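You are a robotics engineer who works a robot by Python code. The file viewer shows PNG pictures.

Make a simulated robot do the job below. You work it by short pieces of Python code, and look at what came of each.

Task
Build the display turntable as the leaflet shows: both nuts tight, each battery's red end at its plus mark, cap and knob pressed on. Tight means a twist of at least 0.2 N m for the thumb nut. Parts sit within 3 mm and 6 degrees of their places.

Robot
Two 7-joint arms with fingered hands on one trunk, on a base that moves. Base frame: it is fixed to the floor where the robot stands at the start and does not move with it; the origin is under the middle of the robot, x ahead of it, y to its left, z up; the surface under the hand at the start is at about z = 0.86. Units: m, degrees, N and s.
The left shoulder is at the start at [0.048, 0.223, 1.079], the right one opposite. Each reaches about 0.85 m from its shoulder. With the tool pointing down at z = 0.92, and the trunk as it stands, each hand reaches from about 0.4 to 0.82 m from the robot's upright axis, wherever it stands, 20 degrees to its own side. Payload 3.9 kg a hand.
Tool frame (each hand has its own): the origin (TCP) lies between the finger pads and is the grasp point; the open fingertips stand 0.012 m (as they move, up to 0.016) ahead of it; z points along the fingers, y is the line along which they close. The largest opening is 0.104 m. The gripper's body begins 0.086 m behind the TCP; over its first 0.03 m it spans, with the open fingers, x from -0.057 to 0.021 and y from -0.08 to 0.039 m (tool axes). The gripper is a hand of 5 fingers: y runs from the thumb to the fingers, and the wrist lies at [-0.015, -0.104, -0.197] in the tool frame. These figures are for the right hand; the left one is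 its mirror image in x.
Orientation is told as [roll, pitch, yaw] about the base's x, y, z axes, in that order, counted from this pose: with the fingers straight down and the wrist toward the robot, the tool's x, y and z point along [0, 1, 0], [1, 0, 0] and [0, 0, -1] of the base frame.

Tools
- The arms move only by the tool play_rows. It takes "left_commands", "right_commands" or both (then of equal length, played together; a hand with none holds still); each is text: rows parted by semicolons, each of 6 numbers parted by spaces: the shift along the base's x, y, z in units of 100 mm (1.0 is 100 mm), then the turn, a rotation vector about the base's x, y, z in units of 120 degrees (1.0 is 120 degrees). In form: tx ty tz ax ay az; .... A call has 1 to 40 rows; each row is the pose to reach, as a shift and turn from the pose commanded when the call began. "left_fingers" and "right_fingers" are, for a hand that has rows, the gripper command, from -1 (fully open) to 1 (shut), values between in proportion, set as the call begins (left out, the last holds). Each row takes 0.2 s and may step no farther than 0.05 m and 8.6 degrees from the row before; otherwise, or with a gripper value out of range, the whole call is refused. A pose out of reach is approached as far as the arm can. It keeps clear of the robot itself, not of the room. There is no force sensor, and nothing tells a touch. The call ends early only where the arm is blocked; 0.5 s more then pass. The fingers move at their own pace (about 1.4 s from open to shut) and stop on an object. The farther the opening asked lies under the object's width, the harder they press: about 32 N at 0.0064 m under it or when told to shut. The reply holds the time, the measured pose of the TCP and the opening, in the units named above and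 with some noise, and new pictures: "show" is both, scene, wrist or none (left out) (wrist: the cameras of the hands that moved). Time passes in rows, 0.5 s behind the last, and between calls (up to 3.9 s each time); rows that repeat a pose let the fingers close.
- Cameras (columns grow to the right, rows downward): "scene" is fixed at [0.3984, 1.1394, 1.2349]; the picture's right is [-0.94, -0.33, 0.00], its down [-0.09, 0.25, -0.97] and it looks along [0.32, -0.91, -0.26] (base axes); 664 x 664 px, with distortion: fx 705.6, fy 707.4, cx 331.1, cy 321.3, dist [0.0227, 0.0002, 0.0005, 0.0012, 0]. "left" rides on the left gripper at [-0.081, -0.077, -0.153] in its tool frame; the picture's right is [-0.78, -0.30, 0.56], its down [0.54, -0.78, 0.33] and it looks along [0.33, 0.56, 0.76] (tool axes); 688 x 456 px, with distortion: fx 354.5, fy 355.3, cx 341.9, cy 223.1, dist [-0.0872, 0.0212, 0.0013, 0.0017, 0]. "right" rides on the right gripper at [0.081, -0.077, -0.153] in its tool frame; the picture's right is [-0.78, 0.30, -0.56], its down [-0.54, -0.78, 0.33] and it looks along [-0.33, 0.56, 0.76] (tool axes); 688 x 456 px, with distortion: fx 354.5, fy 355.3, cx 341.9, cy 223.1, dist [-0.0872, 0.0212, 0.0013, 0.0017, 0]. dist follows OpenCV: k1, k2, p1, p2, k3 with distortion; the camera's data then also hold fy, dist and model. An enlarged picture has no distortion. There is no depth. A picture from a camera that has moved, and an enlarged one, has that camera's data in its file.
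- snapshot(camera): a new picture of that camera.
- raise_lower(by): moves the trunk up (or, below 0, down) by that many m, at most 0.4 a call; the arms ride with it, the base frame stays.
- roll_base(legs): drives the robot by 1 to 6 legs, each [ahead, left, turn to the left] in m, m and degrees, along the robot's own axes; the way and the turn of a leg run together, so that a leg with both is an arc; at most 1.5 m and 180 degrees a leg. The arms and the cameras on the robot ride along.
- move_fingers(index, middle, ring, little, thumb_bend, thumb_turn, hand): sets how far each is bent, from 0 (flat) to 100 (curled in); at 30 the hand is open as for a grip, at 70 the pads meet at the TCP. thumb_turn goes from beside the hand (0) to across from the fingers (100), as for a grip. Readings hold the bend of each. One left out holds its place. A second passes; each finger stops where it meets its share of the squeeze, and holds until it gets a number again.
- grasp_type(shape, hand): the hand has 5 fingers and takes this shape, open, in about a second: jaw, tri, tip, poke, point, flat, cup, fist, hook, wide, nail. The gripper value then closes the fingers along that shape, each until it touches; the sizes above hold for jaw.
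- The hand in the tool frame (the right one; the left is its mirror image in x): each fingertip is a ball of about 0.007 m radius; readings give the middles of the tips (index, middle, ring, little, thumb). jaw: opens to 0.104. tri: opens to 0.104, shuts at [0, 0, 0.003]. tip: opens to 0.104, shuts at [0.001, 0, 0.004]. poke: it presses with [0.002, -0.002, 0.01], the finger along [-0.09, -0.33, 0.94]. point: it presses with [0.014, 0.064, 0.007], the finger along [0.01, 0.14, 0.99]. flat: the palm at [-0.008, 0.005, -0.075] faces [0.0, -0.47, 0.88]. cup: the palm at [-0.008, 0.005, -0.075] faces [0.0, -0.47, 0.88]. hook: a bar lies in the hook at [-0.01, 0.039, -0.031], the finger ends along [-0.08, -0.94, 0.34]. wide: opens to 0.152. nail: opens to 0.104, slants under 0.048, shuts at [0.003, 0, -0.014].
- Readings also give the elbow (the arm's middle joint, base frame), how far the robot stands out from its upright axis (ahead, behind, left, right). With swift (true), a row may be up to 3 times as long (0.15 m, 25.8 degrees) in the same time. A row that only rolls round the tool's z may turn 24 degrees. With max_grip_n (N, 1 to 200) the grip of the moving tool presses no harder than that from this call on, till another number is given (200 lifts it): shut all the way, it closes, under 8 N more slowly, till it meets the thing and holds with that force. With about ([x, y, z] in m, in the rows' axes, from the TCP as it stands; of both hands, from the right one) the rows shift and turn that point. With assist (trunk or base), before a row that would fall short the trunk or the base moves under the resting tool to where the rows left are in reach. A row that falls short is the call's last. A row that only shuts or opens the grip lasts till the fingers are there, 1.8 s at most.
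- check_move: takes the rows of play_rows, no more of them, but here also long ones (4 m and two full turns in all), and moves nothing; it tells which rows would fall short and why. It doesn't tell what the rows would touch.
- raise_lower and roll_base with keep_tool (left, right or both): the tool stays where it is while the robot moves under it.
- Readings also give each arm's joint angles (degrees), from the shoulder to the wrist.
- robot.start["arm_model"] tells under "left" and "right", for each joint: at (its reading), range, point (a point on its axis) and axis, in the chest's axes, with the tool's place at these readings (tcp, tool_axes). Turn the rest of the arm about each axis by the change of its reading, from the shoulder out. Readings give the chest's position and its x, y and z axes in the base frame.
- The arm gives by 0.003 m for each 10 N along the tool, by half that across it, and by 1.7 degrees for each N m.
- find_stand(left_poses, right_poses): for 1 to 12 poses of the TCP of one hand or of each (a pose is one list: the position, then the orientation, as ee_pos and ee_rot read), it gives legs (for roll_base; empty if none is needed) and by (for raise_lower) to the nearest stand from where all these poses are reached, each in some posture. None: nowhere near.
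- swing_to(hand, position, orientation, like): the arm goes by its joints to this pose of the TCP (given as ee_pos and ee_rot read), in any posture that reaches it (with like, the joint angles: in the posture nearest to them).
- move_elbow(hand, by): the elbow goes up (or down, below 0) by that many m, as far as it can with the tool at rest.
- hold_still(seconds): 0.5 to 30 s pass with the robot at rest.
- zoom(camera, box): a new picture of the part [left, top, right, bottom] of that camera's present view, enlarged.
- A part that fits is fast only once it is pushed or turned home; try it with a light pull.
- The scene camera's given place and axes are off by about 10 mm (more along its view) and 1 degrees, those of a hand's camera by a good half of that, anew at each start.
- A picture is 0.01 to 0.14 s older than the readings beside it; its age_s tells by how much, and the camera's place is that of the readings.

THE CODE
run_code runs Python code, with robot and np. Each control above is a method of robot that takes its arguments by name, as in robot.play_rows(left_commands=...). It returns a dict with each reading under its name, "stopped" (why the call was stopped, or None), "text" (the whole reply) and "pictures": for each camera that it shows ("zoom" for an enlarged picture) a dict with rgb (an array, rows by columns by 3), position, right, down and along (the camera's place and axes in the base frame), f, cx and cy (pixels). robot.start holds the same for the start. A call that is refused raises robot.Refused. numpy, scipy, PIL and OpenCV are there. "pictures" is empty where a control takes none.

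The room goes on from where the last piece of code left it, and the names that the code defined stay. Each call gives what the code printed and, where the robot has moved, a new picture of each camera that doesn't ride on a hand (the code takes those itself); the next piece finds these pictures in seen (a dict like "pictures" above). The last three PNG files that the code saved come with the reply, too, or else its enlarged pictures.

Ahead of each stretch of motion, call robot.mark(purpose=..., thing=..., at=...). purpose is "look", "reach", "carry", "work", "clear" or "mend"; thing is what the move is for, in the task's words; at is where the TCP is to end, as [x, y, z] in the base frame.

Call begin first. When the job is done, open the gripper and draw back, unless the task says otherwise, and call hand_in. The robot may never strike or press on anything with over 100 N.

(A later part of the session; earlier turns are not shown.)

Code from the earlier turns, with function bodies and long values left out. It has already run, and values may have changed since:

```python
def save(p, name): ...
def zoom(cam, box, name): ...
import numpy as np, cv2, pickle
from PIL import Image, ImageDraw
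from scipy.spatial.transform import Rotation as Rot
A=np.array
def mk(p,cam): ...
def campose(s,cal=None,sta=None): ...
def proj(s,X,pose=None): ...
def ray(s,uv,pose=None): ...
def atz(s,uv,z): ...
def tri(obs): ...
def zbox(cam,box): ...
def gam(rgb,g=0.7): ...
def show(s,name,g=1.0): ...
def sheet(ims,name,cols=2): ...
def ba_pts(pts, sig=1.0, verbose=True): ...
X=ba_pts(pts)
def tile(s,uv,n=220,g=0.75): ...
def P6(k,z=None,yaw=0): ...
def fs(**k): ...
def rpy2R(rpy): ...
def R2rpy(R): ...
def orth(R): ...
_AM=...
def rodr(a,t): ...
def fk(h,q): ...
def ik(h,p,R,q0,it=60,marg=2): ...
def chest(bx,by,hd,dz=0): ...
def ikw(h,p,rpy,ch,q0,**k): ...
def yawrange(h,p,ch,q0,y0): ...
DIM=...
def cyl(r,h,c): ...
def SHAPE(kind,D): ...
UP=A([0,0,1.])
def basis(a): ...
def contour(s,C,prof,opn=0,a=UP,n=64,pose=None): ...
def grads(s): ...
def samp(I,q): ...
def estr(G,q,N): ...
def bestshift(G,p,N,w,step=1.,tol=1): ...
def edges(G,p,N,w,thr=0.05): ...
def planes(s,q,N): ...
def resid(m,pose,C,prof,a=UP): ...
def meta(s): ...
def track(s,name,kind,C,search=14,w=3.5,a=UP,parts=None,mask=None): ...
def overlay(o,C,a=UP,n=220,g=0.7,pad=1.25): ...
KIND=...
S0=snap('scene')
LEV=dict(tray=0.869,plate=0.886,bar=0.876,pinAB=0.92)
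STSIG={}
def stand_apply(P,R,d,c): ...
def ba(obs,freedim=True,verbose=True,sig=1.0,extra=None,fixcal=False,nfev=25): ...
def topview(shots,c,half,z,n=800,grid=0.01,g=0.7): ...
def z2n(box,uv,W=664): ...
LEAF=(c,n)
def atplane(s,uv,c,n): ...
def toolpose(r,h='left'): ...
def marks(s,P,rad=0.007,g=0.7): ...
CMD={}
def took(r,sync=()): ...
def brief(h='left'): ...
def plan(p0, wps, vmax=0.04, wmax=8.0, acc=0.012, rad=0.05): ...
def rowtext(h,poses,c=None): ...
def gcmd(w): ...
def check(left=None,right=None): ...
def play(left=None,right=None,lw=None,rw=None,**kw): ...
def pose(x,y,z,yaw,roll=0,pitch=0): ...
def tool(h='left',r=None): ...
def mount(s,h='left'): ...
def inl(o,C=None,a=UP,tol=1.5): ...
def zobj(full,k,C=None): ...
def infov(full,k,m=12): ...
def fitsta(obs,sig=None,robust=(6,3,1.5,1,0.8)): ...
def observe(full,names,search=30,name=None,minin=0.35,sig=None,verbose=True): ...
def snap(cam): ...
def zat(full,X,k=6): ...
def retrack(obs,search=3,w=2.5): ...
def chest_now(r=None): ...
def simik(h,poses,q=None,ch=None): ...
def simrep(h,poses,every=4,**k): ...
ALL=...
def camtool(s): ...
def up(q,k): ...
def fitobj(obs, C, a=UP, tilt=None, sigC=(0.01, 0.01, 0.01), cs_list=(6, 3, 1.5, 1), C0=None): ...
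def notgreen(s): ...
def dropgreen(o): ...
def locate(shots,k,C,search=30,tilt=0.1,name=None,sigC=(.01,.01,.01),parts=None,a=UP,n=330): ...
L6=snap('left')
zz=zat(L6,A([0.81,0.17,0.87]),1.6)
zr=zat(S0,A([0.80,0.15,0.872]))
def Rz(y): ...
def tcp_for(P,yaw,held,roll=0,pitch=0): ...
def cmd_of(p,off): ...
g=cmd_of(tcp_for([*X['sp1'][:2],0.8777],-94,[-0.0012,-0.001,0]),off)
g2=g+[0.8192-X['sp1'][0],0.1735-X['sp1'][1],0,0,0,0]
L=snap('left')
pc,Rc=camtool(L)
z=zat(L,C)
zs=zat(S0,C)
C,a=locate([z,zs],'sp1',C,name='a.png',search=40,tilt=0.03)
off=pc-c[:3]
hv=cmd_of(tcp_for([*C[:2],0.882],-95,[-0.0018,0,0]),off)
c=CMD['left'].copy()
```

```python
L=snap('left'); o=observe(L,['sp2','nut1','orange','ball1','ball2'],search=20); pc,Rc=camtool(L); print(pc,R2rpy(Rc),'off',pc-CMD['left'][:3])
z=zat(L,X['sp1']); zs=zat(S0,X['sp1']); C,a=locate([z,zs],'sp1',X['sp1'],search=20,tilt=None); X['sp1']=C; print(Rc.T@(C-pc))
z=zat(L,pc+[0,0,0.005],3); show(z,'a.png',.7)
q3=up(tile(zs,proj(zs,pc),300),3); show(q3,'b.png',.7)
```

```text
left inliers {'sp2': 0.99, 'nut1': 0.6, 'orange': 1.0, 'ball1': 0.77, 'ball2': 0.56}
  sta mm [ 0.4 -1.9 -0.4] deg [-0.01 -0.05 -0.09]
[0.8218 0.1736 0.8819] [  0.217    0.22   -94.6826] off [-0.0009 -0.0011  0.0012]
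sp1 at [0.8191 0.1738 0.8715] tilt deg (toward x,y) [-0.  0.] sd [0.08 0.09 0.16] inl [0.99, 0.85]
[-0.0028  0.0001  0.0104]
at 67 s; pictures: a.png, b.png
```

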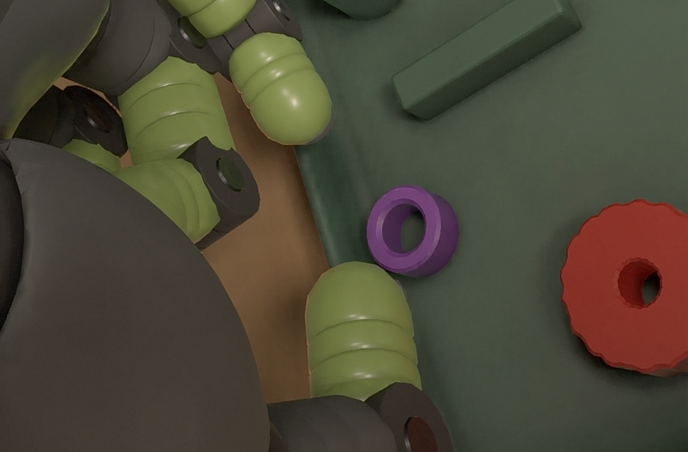

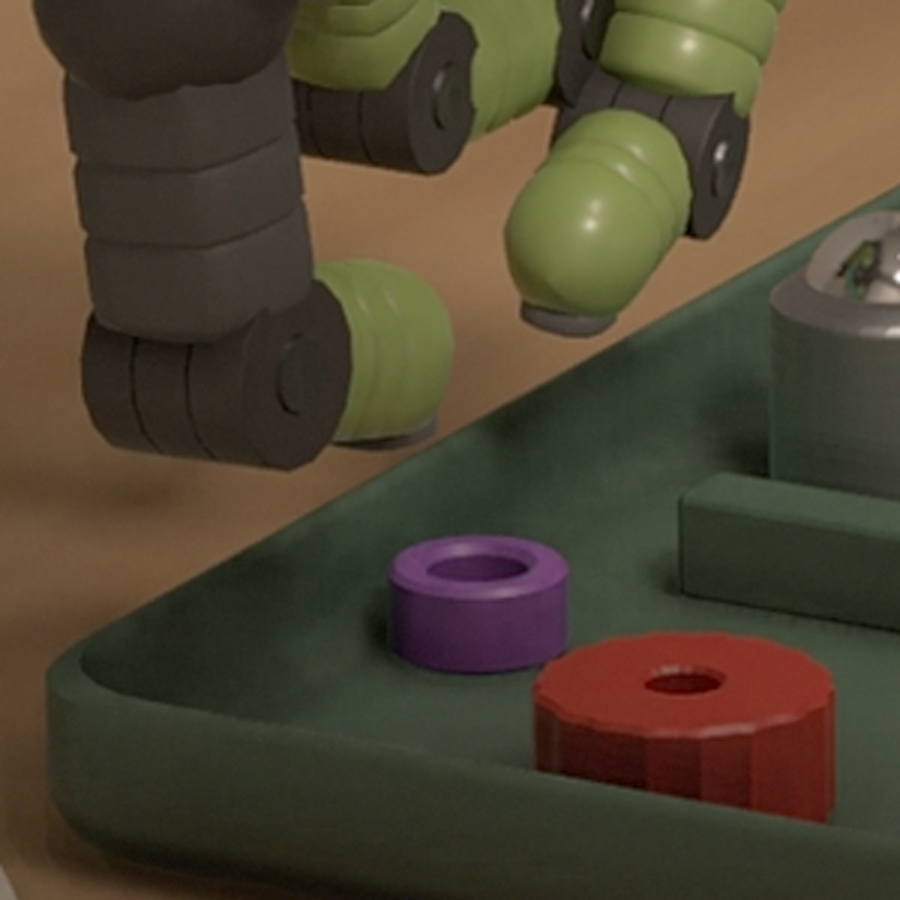

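```python
for nm,o in dict(mid=[(z,(231,175)),(q3,(452,97))],idx=[(z,(290,105)),(q3,(578,240))],th=[(z,(358,313)),(q3,(368,347))]).items():
    x,e=tri(o); print(nm,x,Rc.T@(x-pc),e*1000)
c=CMD['left'].copy(); g=c+[0,0,0.8574-pc[2],0,0,0]
r=play(plan(c,[(g,0.008)],acc=0.005)); brief()
r=play([g],lw=0,max_grip_n=5); brief()
L=snap('left'); o=observe(L,['sp2','nut1','orange','ball1','ball2'],search=20); pc,Rc=camtool(L); print(pc,R2rpy(Rc),'off',pc-CMD['left'][:3])
z=zat(L,X['sp1']); zs=zat(S0,X['sp1']); C,a=locate([z,zs],'sp1',X['sp1'],search=30); held=Rc.T@(C-pc); print(held)
show(z,'a.png',.7); show(up(tile(zs,proj(zs,C),220),3),'b.png',.7)
```

```text
mid [0.8233 0.1696 0.9134] [ 0.0019  0.0038 -0.0316] [0.1424 0.1424]
idx [0.818  0.1539 0.8962] [-0.0022  0.0199 -0.0144] [0.0064 0.0064]
th [0.8205 0.1935 0.8978] [-0.0029 -0.0198 -0.0159] [0.0443 0.0443]
t 68.7 left [0.8198, 0.1752, 0.8562] [0.0, 0.1, -94.5] cmd [  0.8227   0.1747   0.8562   0.       0.     -95.    ] w 0.0242 idx [-0.0022  0.0189 -0.0146] thumb [-0.003  -0.0198 -0.0156] q [102.4, 60.1, -105.4, 57.8, 134.2, -70.4, -76.5] elb [0.5652, 0.3973, 1.0928]
t 70.2 left [0.8202, 0.174, 0.8584] [0.1, 0.1, -94.5] cmd [  0.8227   0.1747   0.8562   0.       0.     -95.    ] w 0.01 idx [-0.0042  0.0117 -0.0134] thumb [-0.0023 -0.0146 -0.0157] q [102.5, 60.2, -105.3, 57.8, 134.1, -70.4, -76.5] elb [0.5652, 0.3973, 1.0928]
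left inliers {'sp2': 0.98, 'nut1': 0.65, 'orange': 1.0, 'ball1': 0.47, 'ball2': 0.81}
  sta mm [ 1.7 -1.4  0.6] deg [ 0.13 -0.19 -0.07]
[0.8211 0.1733 0.8574] [  0.2141   0.2368 -94.6941] off [-0.0016 -0.0015  0.0012]
sp1 at [0.8181 0.1745 0.8717] tilt deg (toward x,y) [-0.7  0.8] sd [0.18 0.21 0.33] inl [0.6, 0.17]
[-0.003  -0.0011 -0.0143]
at 70 s; pictures: scene, a.png, b.png
```

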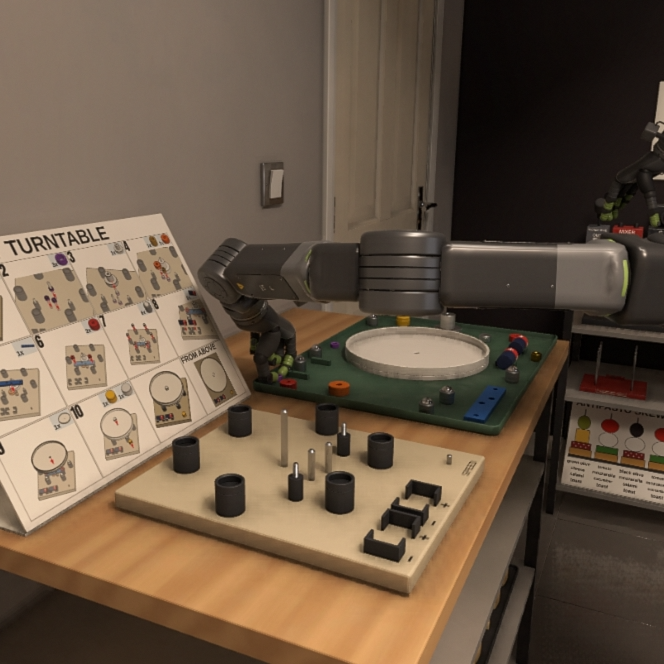

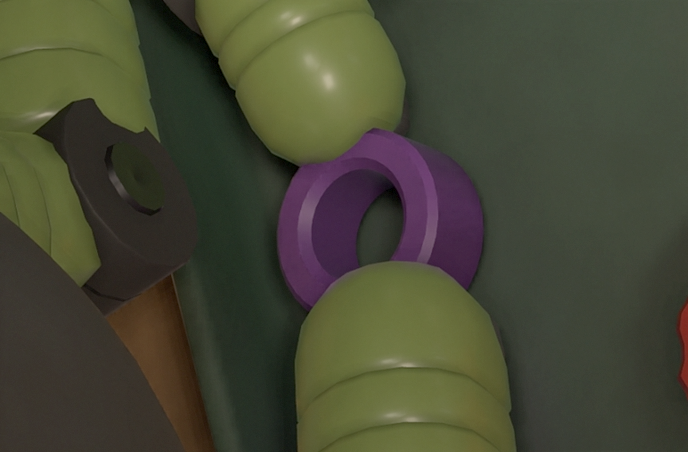

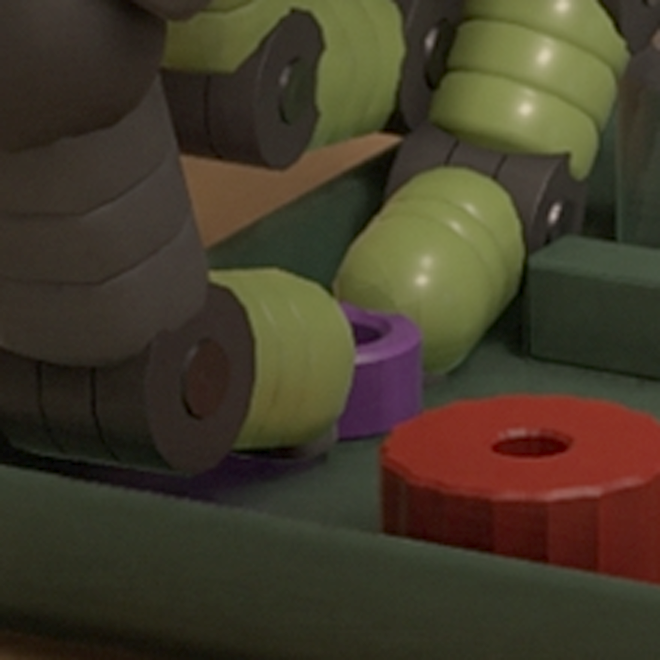

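```python
robot.mark(purpose='carry',thing='first purple spacer',at=[0.673,0.48,0.95])
c=CMD['left'].copy()
r=play(plan(c,[(c+[0,0,0.03,0,0,0],0.008)],acc=0.005)); brief()
L=snap('left'); o=observe(L,['sp2','nut1','orange','ball1','ball2'],search=20); pc,Rc=camtool(L); print(pc,R2rpy(Rc),'off',pc-CMD['left'][:3])
C=pc+Rc@held; z=zat(L,C); zs=zat(S0,C); C,a=locate([z,zs],'sp1',C,search=30,name='c.png'); held=Rc.T@(C-pc); print(held)
show(z,'a.png',.7); show(up(tile(zs,proj(zs,C),220),3),'b.png',.7)
```

```text
t 71.6 left [0.8213, 0.1754, 0.8883] [0.2, 0.1, -94.8] cmd [  0.8227   0.1747   0.8862   0.       0.     -95.    ] w 0.0099 idx [-0.0042  0.0117 -0.0134] thumb [-0.0023 -0.0146 -0.0157] q [105.4, 60.3, -104.1, 57.7, 132.5, -73.7, -74.2] elb [0.5642, 0.3966, 1.1041]
left inliers {'sp2': 0.99, 'nut1': 0.59, 'orange': 1.0, 'ball1': 0.64, 'ball2': 0.59}
  sta mm [ 0.3 -0.8 -0.4] deg [ 0.1  -0.17 -0.11]
[0.822  0.174  0.8867] [  0.2131   0.2147 -94.7077] off [-0.0007 -0.0008  0.0005]
sp1 at [0.8194 0.1749 0.9001] tilt deg (toward x,y) [-0.4  2.2] sd [0.16 0.2  0.3 ] inl [0.64, 0.23]
[-0.0026 -0.0007 -0.0134]
at 72 s; pictures: scene, c.png, a.png, b.png
```

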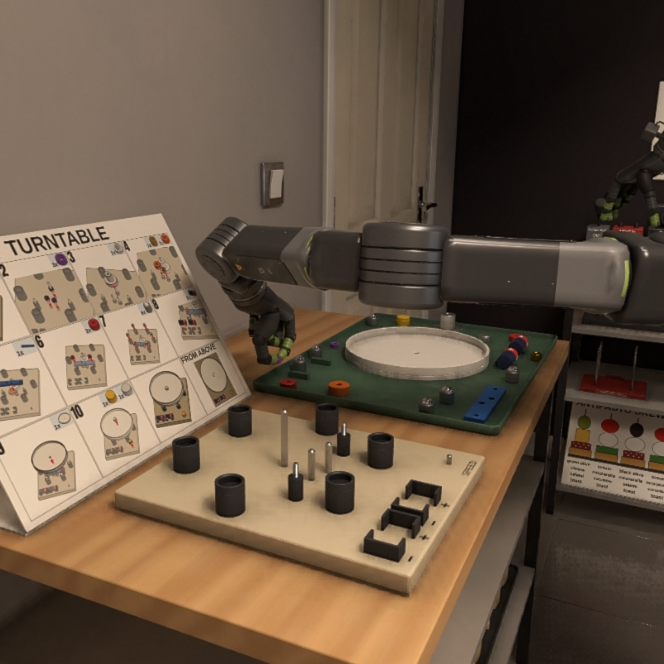

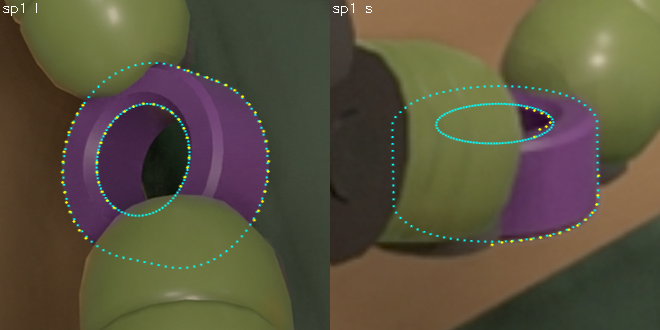

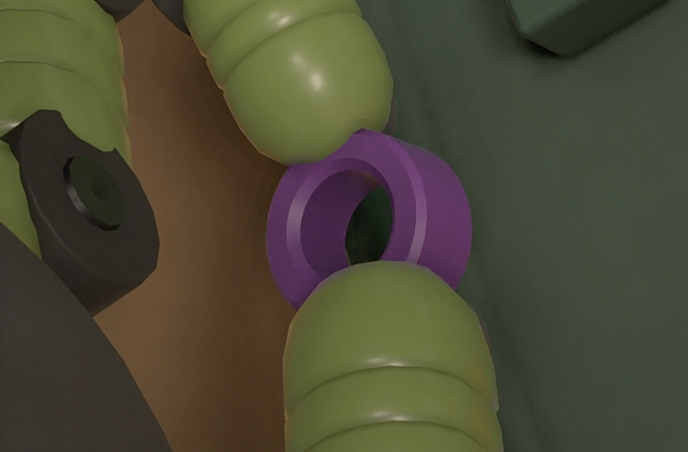

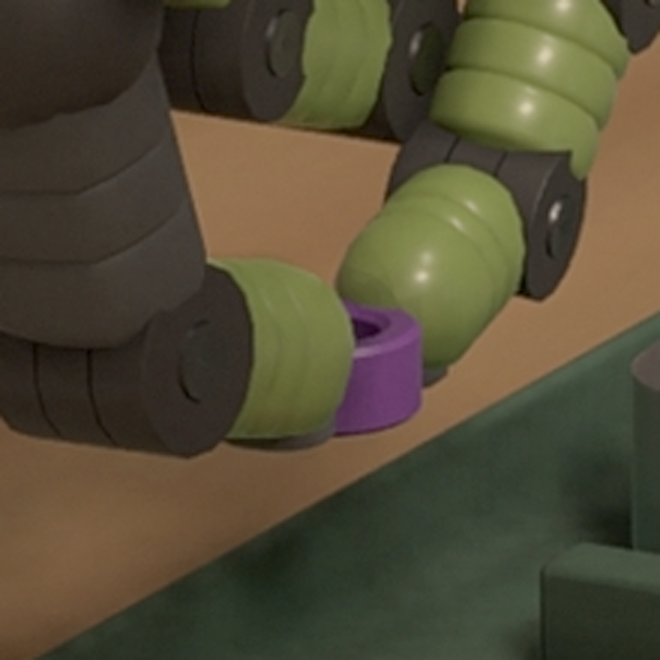

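```python
lib10=r'''
def handballs(shape,w,h='left'):
    B=[(-.008,.045,-.07,.012),(.01,.043,-.072,.012),(.028,.04,-.072,.012),(.045,.033,-.075,.012),(.015,-.01,-.11,.035),(0,-.05,-.09,.022),(.015,-.06,-.15,.045),(.015,-.104,-.197,.052),(-.081,-.077,-.16,.028),(-.04,-.07,-.16,.025)]
    u=w/2
    def link(a,b,n=3): return [tuple(A(a)*(1-t)+A(b)*t) for t in np.linspace(0,1,n)]
    if shape in('nail','tip'):
        for a,b in [((.011,.035,-.03,.009),(.009,.004,-.0316,.008)),((.028,.03,-.033,.009),(.027,.002,-.035,.008)),((.044,.025,-.043,.009),(.04,.001,-.043,.008))]: B+=link(a,b,4)
    if shape=='nail':
        B+=link((-.002,u+.007,-.0143,.0072),(-.002,u+.025,-.0175,.0075))+link((-.002,u+.025,-.0175,.0075),(-.004,u+.033,-.042,.008))
        B+=link((-.002,-u-.007,-.0156,.0082),(0,-u-.03,-.0206,.009),4)+link((0,-u-.03,-.0206,.009),(0,-u-.04,-.055,.012))
    else:
        k=max(0,1-w/0.08); xs=[(0,0)] if shape=='tip' else ([(-.006,0),(.011,0)] if shape=='tri' else [(-.006,0),(.011,0),(.028,-.004),(.043,-.02)])
        for x,dz in xs: B+=link((x,u+.006,.003+dz,.007),(x,u+.006+.011*k,-.012+dz,.0075))+link((x,u+.006+.011*k,-.012+dz,.0075),(x,u+.006+.02*k,-.035+dz,.008))
        B+=link((0,-u-.007,.003,.009),(0,-u-.007-.016*k,-.018,.009))+link((0,-u-.007-.016*k,-.018,.009),(0,-u-.007-.025*k,-.052,.012))
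    B=A(B)
    if h=='right': B[:,0]*=-1
    return B
RK=dict(sp='sp_r',nut='nut_r',br='br_r',pin='pin_r',pin0='pin_r',kp='kp_r',st='st_r',so='so_r',ba='ba_r',hub='hub_r',kn='kn_r2',cap='cap_r'); RK['or']='or_r'
SEGS={'wall_far':((.8375,.22),(.7835,-.262),.002,.876),'wall_left':((.8325,.2265),(.468,.268),.002,.876),'wall_right':((.778,-.266),(.414,-.225),.002,.876),'wall_near':((.4625,.263),(.409,-.22),.002,.876),
      'rib1':((.775,.1555),(.804,.152),.004,.875),'rib2':((.765,.0745),(.795,.071),.004,.875),
      'bat1':((.485,-.02),(.481,-.048),.016,.897),'bat2':((.476,-.109),(.472,-.138),.016,.897),'bar':((.498,.227),(.485,.112),.013,.8725),
      'holders':((.507,.49),(.519,.60),.02,.90)}
GONE=set()
def clear(poses,shape,w,h='left',skip=(),held=None,n=4,arm=True,sub=3):
    B=handballs(shape,w,h)
    if held is not None: B=np.r_[B,A(held).reshape(-1,4)]
    poses=A(poses); t=np.linspace(0,len(poses)-1,(len(poses)-1)*sub+1); PP=np.stack([np.interp(t,np.arange(len(poses)),poses[:,k]) for k in range(6)],1)
    P=np.concatenate([p[:3]+B[:,:3]@rpy2R(p[3:]).T for p in PP]); r=np.tile(B[:,3],len(PP)); row=np.repeat(t,len(B))
    if arm:
        o=simik(h,poses); err=max(e for q,e,pts in o); Q=A([q for q,e,pts in o]); m=_AM[h]['rng']; mg=np.minimum(Q-m[:,0],m[:,1]-Q).min(0)
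        print('ik err %.1f mm; joint margins'%(err*1000),np.round(mg),'end q',np.round(Q[-1]),'elbow z min %.3f'%min(pts[3][2] for q,e,pts in o))
        for i,(q,e,pts) in enumerate(o):
            E=np.r_[np.linspace(pts[1],pts[3],5),np.linspace(pts[3],pts[5],5)]; P=np.r_[P,E]; r=np.r_[r,[.06]*len(E)]; row=np.r_[row,[i]*len(E)]
    out={}
    def top(nm,dh,zt):
        dv=P[:,2]-zt; d=np.where((dh>0)&(dv>0),np.hypot(dh,dv),np.maximum(dh,dv))-r; out[nm]=(d.min(),row[d.argmin()])
    for k,kind in KIND.items():
        if k in skip or k in GONE or kind not in RK: continue
        dd=np.linalg.norm(P[:,:2]-X[k][:2],axis=1); top(k,dd-DIM[RK[kind]]*1e-3,X[k][2]+(0.007 if kind=='ba' else 0))
        if kind=='st': top(k+'_post',dd-.008,X[k][2]-.015)
        if kind=='hub': top(k+'_fl',dd-.028,X[k][2]-.026)
    for k,(a,b,rr,zt) in SEGS.items():
        if k in skip or k in GONE: continue
        a=A(a); b=A(b); u=np.clip((P[:,:2]-a)@(b-a)/((b-a)@(b-a)),0,1); top(k,np.linalg.norm(P[:,:2]-a-u[:,None]*(b-a),axis=1)-rr,zt)
    if 'platter' not in skip:
        dd=np.linalg.norm(P[:,:2]-X['platter'][:2],axis=1); top('rim',np.abs(dd-.1235)-.002,X['platter'][2]+.013); top('platter',dd-.125,X['platter'][2])
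    d=np.where((P[:,1]>0.23)&(P[:,1]<.68)&(P[:,2]<1.15),(P-LEAF[0])@LEAF[1],1)-r; out['leaflet']=(d.min(),row[d.argmin()])
    d=np.where(P[:,1]>0.33,P[:,2]-LEV['plate'],P[:,2]-LEV['tray'])-r; out['floor']=(d.min(),row[d.argmin()])
    print('clear mm:',', '.join('%s %.1f@%.0f'%(k,v[0]*1000,v[1]) for k,v in sorted(out.items(),key=lambda kv:kv[1][0])[:n]))
    return min(v[0] for v in out.values())
PLATE=['pin0','pinA','pinB','studL','studR','kpin','so_r','so_rn','so_fr','so_fl','so_l','so_ln']
'''
open('lib10.py','w').write(lib10); exec(lib10)
GONE.add('sp1')
hv=tcp_for(X['pin0']+[0,0,0.0067+0.009],-20,held)
c=CMD['left'].copy()
pl=plan(c,[(pose(0.80,0.19,0.965,-88),0.03,0.05),(hv+[0.005,-0.02,0.025,0,0,-2],0.04,0.03),(hv,0.012)])
clear(pl,'nail',0.012); print(len(pl),check(pl))
```

```text
ik err 0.0 mm; joint margins [39. 28. 41. 41. 32. 31. 99.] end q [130. 119. -92. 102.  85. -82.  -8.] elbow z min 1.005
clear mm: pin0 11.5@13, ball1 24.3@0, leaflet 29.1@0, wall_far 29.9@0
14 every row is in reach
at 72 s; pictures: scene
```

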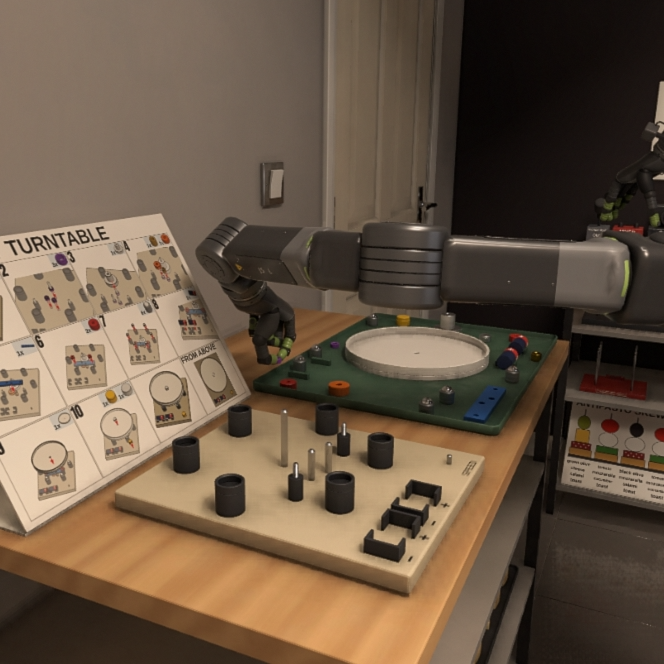

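```python
r=play(pl); brief()
L=snap('left'); o=observe(L,PLATE+['orange','nut1','ball4','ball5'],search=30,name='a.png'); pc,Rc=camtool(L); print(pc,R2rpy(Rc),'off',pc-CMD['left'][:3])
C=pc+Rc@held; z=zat(L,C); zs=zat(S0,C); C,a=locate([z,zs],'sp1',C,search=30); held=Rc.T@(C-pc); print(held, 'to pin',X['pin0']-C)
show(L,'b.png',.8); sheet([gam(z['rgb']),gam(up(tile(zs,proj(zs,C),220),2)['rgb'])],'c.png',2)
```

```text
t 75.7 left [0.6738, 0.4855, 0.9549] [0.0, -0.1, -20.1] cmd [  0.6749   0.4837   0.9511   0.       0.     -20.    ] w 0.0099 idx [-0.0029  0.0124 -0.0131] thumb [-0.0018 -0.0137 -0.0153] q [130.4, 119.4, -91.8, 102.7, 84.8, -83.2, -8.1] elb [0.3186, 0.5658, 1.0041]
left inliers {'pin0': 0.92, 'pinA': 0.9, 'pinB': 0.74, 'studL': 0.4, 'studR': 0.81, 'so_r': 0.77, 'so_rn': 0.77, 'so_fr': 0.77, 'so_fl': 0.28, 'so_l': 0.38}
  sta mm [0.3 0.5 0.3] deg [ 0.05  0.11 -0.02]
[0.6744 0.4841 0.9539] [  0.059   -0.0116 -20.1983] off [-0.0005  0.0004  0.0028]
sp1 at [0.6725 0.4823 0.9675] tilt deg (toward x,y) [-1.7  0.7] sd [0.1  0.07 0.11] inl [0.62, 0.42]
[-0.0023 -0.0011 -0.0137] to pin [ 0.0008 -0.0008 -0.0187]
at 76 s; pictures: scene, a.png, b.png, c.png
```

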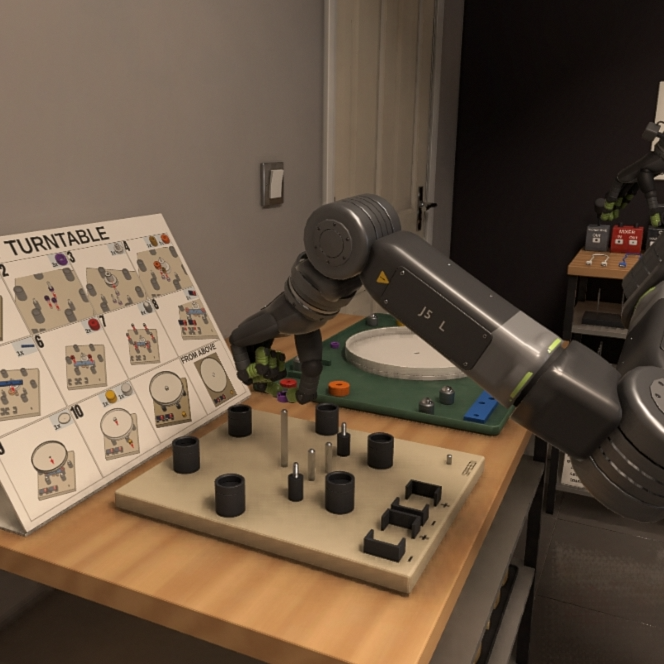

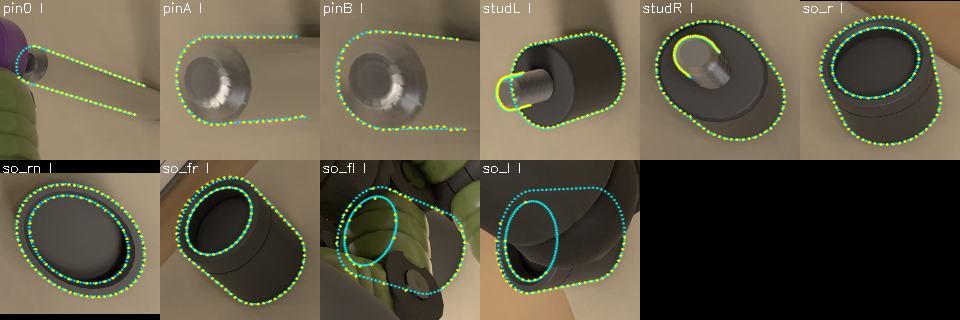

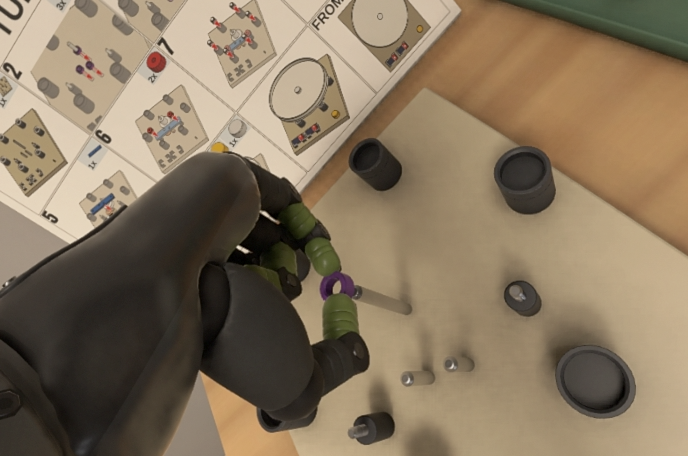

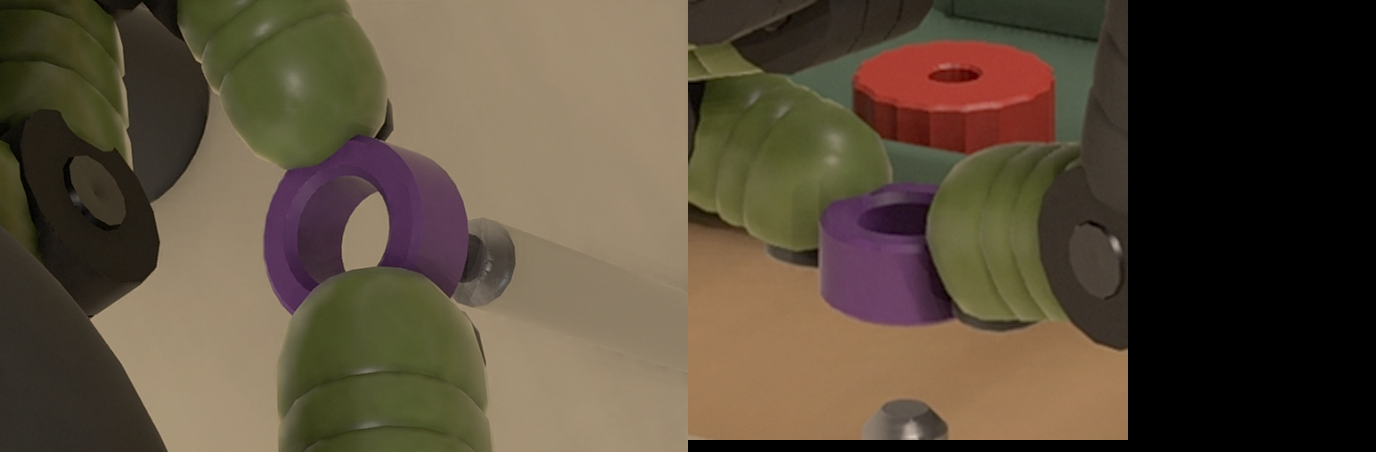

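```python
STSIG[L['sta']]=[.001]*3+[.002]*3
ALL+=[x for x in o if x['name'] not in('so_l','so_fl')]
ALL=[x for x in ALL if x['name']!='sp1']; Xsp=X['sp1'].copy()
for rep in range(2):
    ALL=retrack(ALL,search=2,w=2.5); ba(ALL,verbose=rep==1)
print({k:round(float(v),1) for k,v in DIM.items()})
for k in PLATE: print(k,X[k])
pc,Rc=camtool(L); C,a=locate([z,zs],'sp1',C,search=10); held=Rc.T@(C-pc); d=X['pin0']-(C-a*0.005); print(held,d)
c=CMD['left'].copy()
w1=c+[d[0],d[1],X['pin0'][2]+0.0095-C[2],0,0,0]; g=c+[d[0],d[1],X['pin0'][2]-0.003-C[2],0,0,0]
r=play(plan(c,[(w1,0.005,0.002),(g,0.004)],acc=0.004)); brief()
L=snap('left'); o=observe(L,PLATE[1:],search=10); pc,Rc=camtool(L); print(pc,R2rpy(Rc),'off',pc-CMD['left'][:3])
C=pc+Rc@held; z=zat(L,C); zs=zat(S0,C); C,a=locate([z,zs],'sp1',C,search=30); print(Rc.T@(C-pc), 'to pin',X['pin0']-C)
sheet([gam(z['rgb']),gam(up(tile(zs,proj(zs,C),220),2)['rgb'])],'c.png',2)
```

```text
scene [ 10.1  -1.  -12.9] [ 0.39 -0.22 -0.84] sd [3.1 2.4 3.5 0.7 2.7 0.9]
left [-2.4 -2.3  4.9] [-0.38  0.34  0.45] sd [1.6 1.4 2.2 2.  1.9 2.5]
right [-0.5  1.   5.3] [-0.23 -0.04  0.46] sd [1.8 1.6 2.3 3.  2.9 2.9]
{'tray': np.float64(0.8646), 'plate': np.float64(0.882), 'bar': np.float64(0.872), 'pinAB': np.float64(0.9167)} it 24 worst [('brass', 's', np.float64(1.1)), ('nut1', 'l', np.float64(1.1)), ('platter', 'r', np.float64(1.0)), ('cap', 'r', np.float64(0.8)), ('hub', 's', np.float64(0.8)), ('ball6', 's', np.float64(0.8))]
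{'sp_r': 7.6, 'sp_h': 6.6, 'sp_c': -0.4, 'sp_hr': 4.5, 'nut_r': 12.8, 'nut_h': 11.0, 'nut_c': 0.2, 'nut_hr': 3.3, 'or_r': 15.9, 'or_h': 12.5, 'or_c': 0.2, 'or_hr': 4.5, 'br_r': 8.8, 'br_h': 12.5, 'br_c': 0.5, 'br_hr': 5.0, 'pin_r': 3.9, 'pin_t': 2.3, 'pin_c': 2.0, 'so_r': 14.4, 'so_h': 30.7, 'so_c': -0.3, 'so_hr': 11.5, 'st_r': 2.9, 'st_t': 1.9, 'st_c': 1.6, 'po_r': 7.9, 'po_z': 15.0, 'po_h': 38.9, 'ba_r': 10.9, 'ba_h': 17.4, 'ba_c': -0.0, 'ba_br': 6.5, 'ba_bz': 0.0, 'hub_r': 13.9, 'hub_h': 26.3, 'hub_c': -0.1, 'hub_hr': 4.6, 'hub_fr': 27.7, 'hub_fh': 39.5, 'kn_r': 13.2, 'kn_r2': 14.0, 'kn_h': 17.8, 'kn_z': 7.8, 'kn_c': 1.6, 'cap_r': 11.6, 'cap_h': 10.8, 'cap_c': 1.1, 'kp_r': 3.0, 'kp_t': 1.4, 'kp_c': 1.3, 'bh_r': 4.7, 'be_r': 3.7, 'pl_hr': 5.1, 'pl_r': 110.0, 'pl_z': 10.0}
pin0 [0.6735 0.4809 0.9487]
pinA [0.6335 0.5005 0.9167]
pinB [0.6224 0.4775 0.9167]
studL [0.6339 0.5435 0.9208]
studR [0.6215 0.4282 0.9208]
kpin [0.5018 0.4089 0.8931]
so_r [0.6619 0.3737 0.9126]
so_rn [0.5747 0.4372 0.9126]
so_fr [0.7607 0.4173 0.9126]
so_fl [0.7722 0.5247 0.9126]
so_l [0.685  0.5884 0.9126]
so_ln [0.5862 0.5446 0.9126]
sp1 at [0.6726 0.4818 0.9674] tilt deg (toward x,y) [-1.8  0.7] sd [0.11 0.07 0.11] inl [0.62, 0.38]
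[-0.0023 -0.0009 -0.0135] [ 0.0007 -0.0008 -0.0137]
t 77.4 left [0.6733, 0.4833, 0.9315] [0.0, -0.1, -20.1] cmd [  0.6756   0.483    0.9294   0.       0.     -20.    ] w 0.01 idx [-0.0029  0.0124 -0.0131] thumb [-0.0018 -0.0137 -0.0153] q [129.7, 121.2, -95.1, 103.8, 84.2, -79.2, -8.5] elb [0.3071, 0.5626, 1.0028]
left inliers {'pinA': 0.88, 'pinB': 0.72, 'studL': 0.88, 'studR': 0.9, 'so_r': 0.76, 'so_rn': 0.83, 'so_fr': 0.78, 'so_fl': 0.17, 'so_l': 0.46}
  sta mm [ 0.2  0.4 -0.3] deg [ 0.03 -0.01  0.04]
[0.6744 0.4819 0.9303] [  0.0549  -0.1189 -20.2022] off [-0.0011 -0.0011  0.001 ]
sp1 at [0.673  0.4803 0.9438] tilt deg (toward x,y) [-1.  -0.7] sd [0.11 0.06 0.13] inl [0.55, 0.38]
[-0.002  -0.0008 -0.0135] to pin [0.0005 0.0007 0.0048]
at 77 s; pictures: scene, c.png
```

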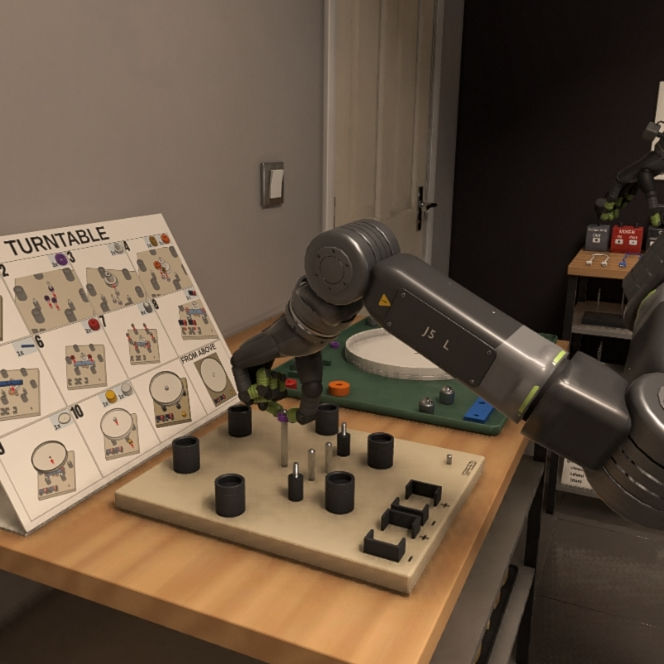

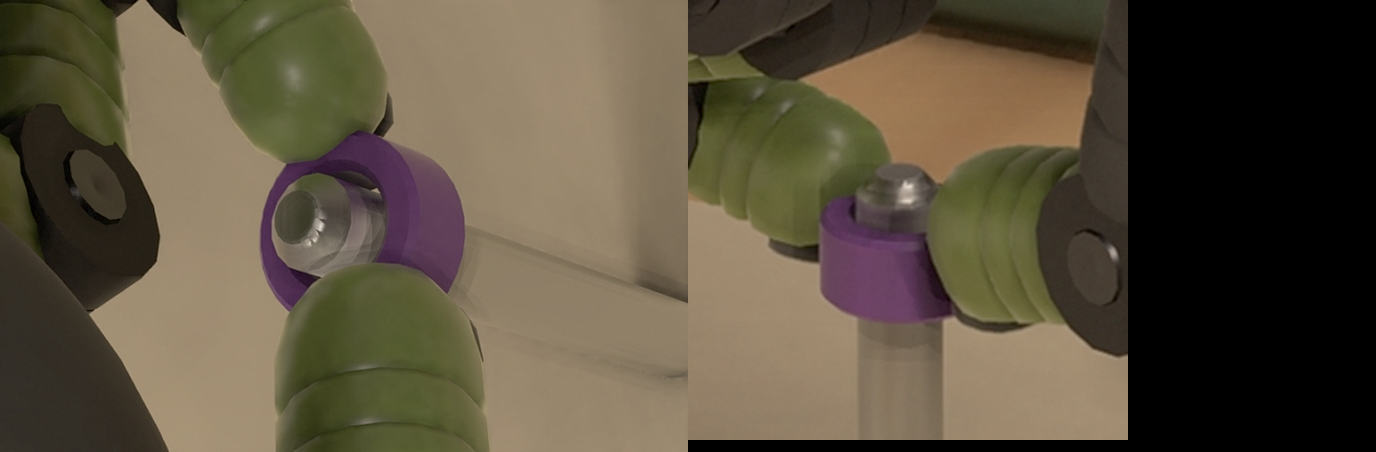

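```python
robot.mark(purpose='clear',thing='first purple spacer',at=[0.674,0.482,0.97])
c=CMD['left'].copy()
NAILH=A([-0.0027,-0.0003,0]); ZN=0.8571   # TCP height with the nails on the tray floor
print(X['sp2'],X['platter'])
g=tcp_for([*X['sp2'][:2],ZN],-96,NAILH); hv=g+[0,0,0.024,0,0,0]
pl=plan(c,[(c+[0,0,0.05,0,0,0],0.02,0.025),(hv+[-0.01,0.04,0.06,0,0,6],0.045,0.05),(hv,0.015)])
clear(pl,'nail',0.025); clear([hv,g],'nail',0.025,arm=False,n=6); print(len(pl),check(pl))
r=play([c],lw=0.025,max_grip_n=200); brief()
robot.mark(purpose='reach',thing='second purple spacer',at=list(g[:3]))
zs=zat(S0,X['pin0']-[0,0,0.035]); show(zs,'a.png',.8)
```

```text
[ 0.7927 -0.0299  0.8712] [ 0.6389 -0.0265  0.8718]
ik err 0.0 mm; joint margins [ 40.  27.  37.  39.  34.  30. 113.] end q [ 102.   38. -103.   54.  130.  -63.  -59.] elbow z min 1.004
clear mm: pin0 7.9@0, wall_far 16.6@17, ball2 17.5@17, sp2 19.8@17
clear mm: floor -0.4@1, wall_far 2.1@1, sp2 3.6@1, ball2 8.8@1, rim 21.6@1, platter 22.1@1
18 every row is in reach
t 79.0 left [0.6733, 0.4831, 0.9316] [0.0, -0.1, -20.1] cmd [  0.6756   0.483    0.9294   0.       0.     -20.    ] w 0.0244 idx [-0.0017  0.0193 -0.0138] thumb [-0.002  -0.02   -0.0149] q [129.7, 121.2, -95.1, 103.8, 84.2, -79.2, -8.5] elb [0.3088, 0.5602, 0.9986]
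at 79 s; pictures: scene, a.png
```

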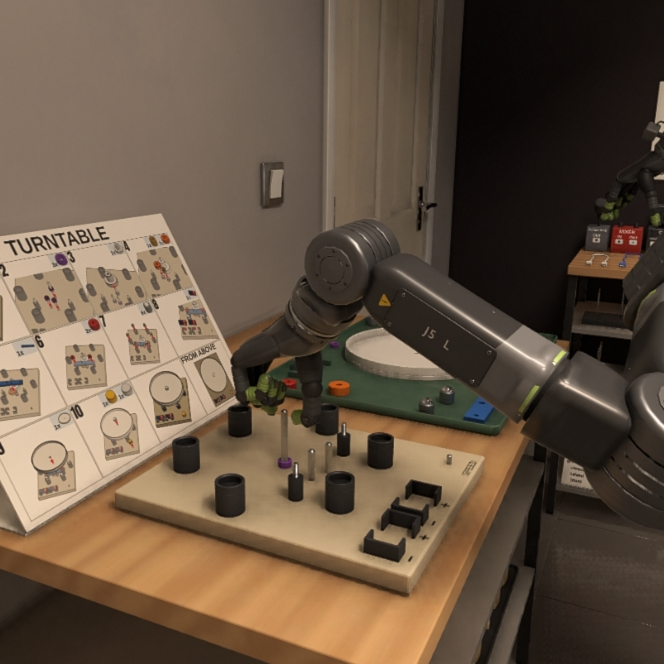

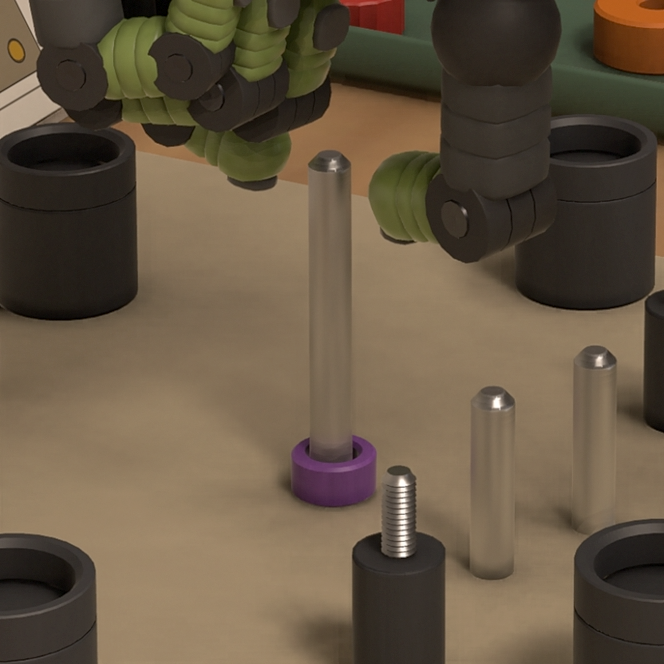

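```python
TRAYN=['sp2','sp3','nut1','nut2','orange','brass','hub','knob','cap','ball1','ball2','ball3','ball4','ball5','ball6','bh0','bh1','bh2','bh3']
def look(names=None,skip=(),search=25,name=None,h='left',minin=0.45,**k):
    global L,pc,Rc,obsL
    L=snap(h); names=[n for n in (names or TRAYN+PLATE) if n not in skip and n not in GONE and infov(L,n) and not hidden(L,n)]
    names=sorted(names,key=lambda n:np.linalg.norm(X[n]-L['pos']))[:8]
    obsL=observe(L,names,search=search,name=name,minin=minin,**k); pc,Rc=camtool(L)
    print('TCP',pc,np.round(R2rpy(Rc),2),'off',np.round((pc-CMD[h][:3])*1000,1))
    return L
HANDPOLY=A([(0,285),(125,205),(200,152),(250,152),(300,180),(335,235),(345,300),(375,350),(380,400),(290,425),(205,375),(170,456),(0,456)],np.float32)
def hidden(L,n):
    uv=proj(L,X[n]); 
    if L['cam']=='right': uv=A([688-uv[0],uv[1]])
    return cv2.pointPolygonTest(HANDPOLY,(float(uv[0]),float(uv[1])),True)>-6
r=play(pl); brief()
for i in range(6):
    s=snap('left'); print(s['pos'],end=' ')
print()
look(name='a.png'); z=zat(L,X['sp2']); zs=zat(S0,X['sp2']); C,a=locate([z,zs],'sp2',X['sp2'],search=15,tilt=None); print(Rc.T@(C-pc))
show(L,'b.png',.8)
```

```text
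t 83.7 left [0.7939, -0.0301, 0.8835] [-0.2, 0.1, -95.9] cmd [  0.7954  -0.0304   0.8811   0.       0.     -96.    ] w 0.0246 idx [-0.0017  0.0193 -0.0138] thumb [-0.002  -0.02   -0.0149] q [101.0, 39.1, -98.7, 56.4, 126.3, -63.6, -56.9] elb [0.5988, 0.2804, 1.1004]
[0.7219 0.0528 1.0348] [0.7219 0.0528 1.0348] [0.7219 0.0528 1.0348] [0.7219 0.0528 1.0348] [0.7219 0.0528 1.0348] [0.7219 0.0528 1.0348] 
left inliers {'sp2': 0.89, 'sp3': 0.97, 'ball3': 0.8, 'knob': 1.0}
  sta mm [-0.1 -0.7  1.2] deg [-0.03 -0.06 -0.04]
TCP [ 0.7944 -0.0325  0.8828] [ -0.04   0.14 -95.91] off [-1.  -2.   1.7]
sp2 at [ 0.7927 -0.0298  0.8713] tilt deg (toward x,y) [ 0. -0.] sd [0.08 0.09 0.16] inl [0.91, 0.93]
[-0.0019 -0.0024  0.0115]
at 84 s; pictures: scene, a.png, b.png
```

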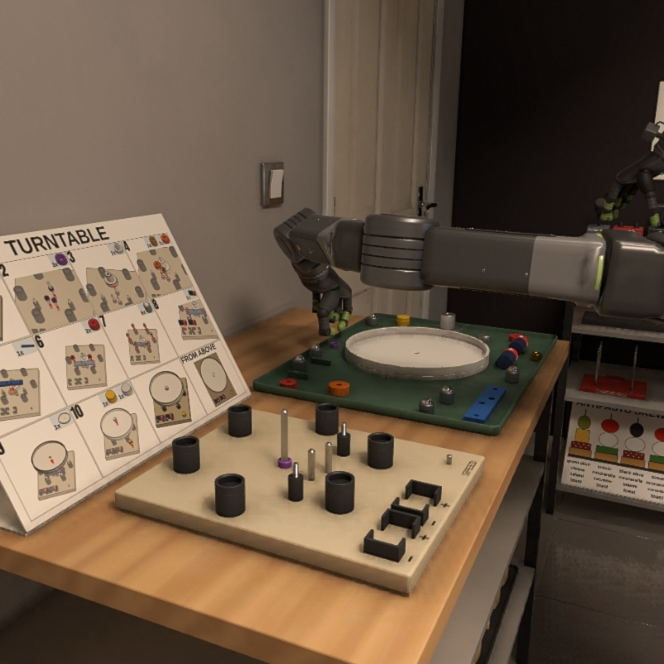

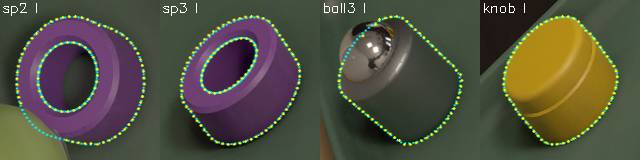

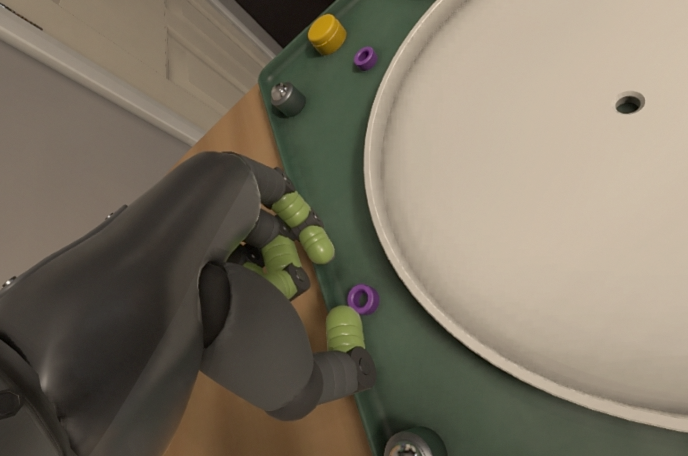

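```python
look()
def descend_pinch(k,zt,heldxy,grip=5,w=0,h='left',lift=0.028):
    global held,C,a
    c=CMD[h].copy(); want=X[k][:2]-(Rc@np.r_[heldxy[:2],0])[:2]; d=np.r_[want-pc[:2],zt-pc[2],0,0,0]; print('correction',np.round(d[:3]*1000,1))
    wp=[(c+d*[1,1,0.45,0,0,0],0.008,0.006),(c+d,0.008)]
    play(plan(c,wp,acc=0.005)); play([c+d],lw=w,max_grip_n=grip); brief()
def heldpose(k,guess,search=30,name='c.png',tilt=0.1,scene=True,parts=None,sigC=(.01,.01,.01),a0=UP):
    global held,C,a,z,zs
    z=zobj(L,k,guess); zs=zat(S0,guess); C,a=locate([z,zs] if scene else [z],k,guess,search=search,tilt=tilt,parts=parts,sigC=sigC,a=a0); held=Rc.T@(C-pc); print('held',held,'axis in tool',np.round(np.degrees((Rc.T@a)[:2]),1))
    if name:
        q=up(tile(zs,proj(zs,C-[0,0,.005]),226),2); ims=[]
        for s in (z,q):
            I=gam(s['rgb']).copy()
            for pr,op in SHAPE(KIND[k],DIM).values():
                for p in contour(s,C,pr,op,a,n=48)[0]: cv2.circle(I,tuple(np.round(p*16).astype(int)),14,(0,255,255),-1,cv2.LINE_AA,4)
            ims.append(I)
        Image.fromarray(np.concatenate([ims[0][:452,70:618],ims[1][:452]],1) if ims[0].shape[0]>=452 else np.concatenate([cv2.copyMakeBorder(ims[0],0,452-ims[0].shape[0],0,0,0)[:,70:618],ims[1][:452]],1)).save(name)
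descend_pinch('sp2',ZN,NAILH)
look(skip=['sp2']); heldpose('sp2',X['sp2'])
```

```text
left inliers {'sp2': 0.9, 'sp3': 0.97, 'ball3': 0.62, 'knob': 1.0}
  sta mm [ 0.2 -0.8  1.4] deg [ 0.01  0.04 -0.05]
TCP [ 0.7944 -0.0325  0.8827] [ -0.14   0.17 -95.91] off [-1.  -2.   1.6]
correction [  1.    2.  -25.6]
t 86.1 left [0.7954, -0.0277, 0.8581] [-0.3, 0.1, -95.9] cmd [  0.7964  -0.0284   0.8555   0.       0.     -96.    ] w 0.0125 idx [-0.003   0.0119 -0.0135] thumb [-0.0035 -0.0153 -0.016 ] q [99.4, 39.1, -100.2, 56.1, 127.6, -61.3, -59.0] elb [0.5995, 0.2792, 1.0872]
left inliers {'sp3': 0.8, 'ball3': 0.78}
  sta mm [1.  0.  1.1] deg [-0.12 -0.18  0.09]
TCP [ 0.7959 -0.0294  0.8568] [  0.06   0.04 -95.9 ] off [-0.5 -1.   1.4]
sp2 at [ 0.7929 -0.028   0.8719] tilt deg (toward x,y) [-1.2  1.5] sd [0.17 0.19 0.32] inl [0.75, 0.26]
held [-0.0031 -0.0011 -0.0151] axis in tool [-1.3 -1.5]
at 86 s; pictures: scene, c.png
```

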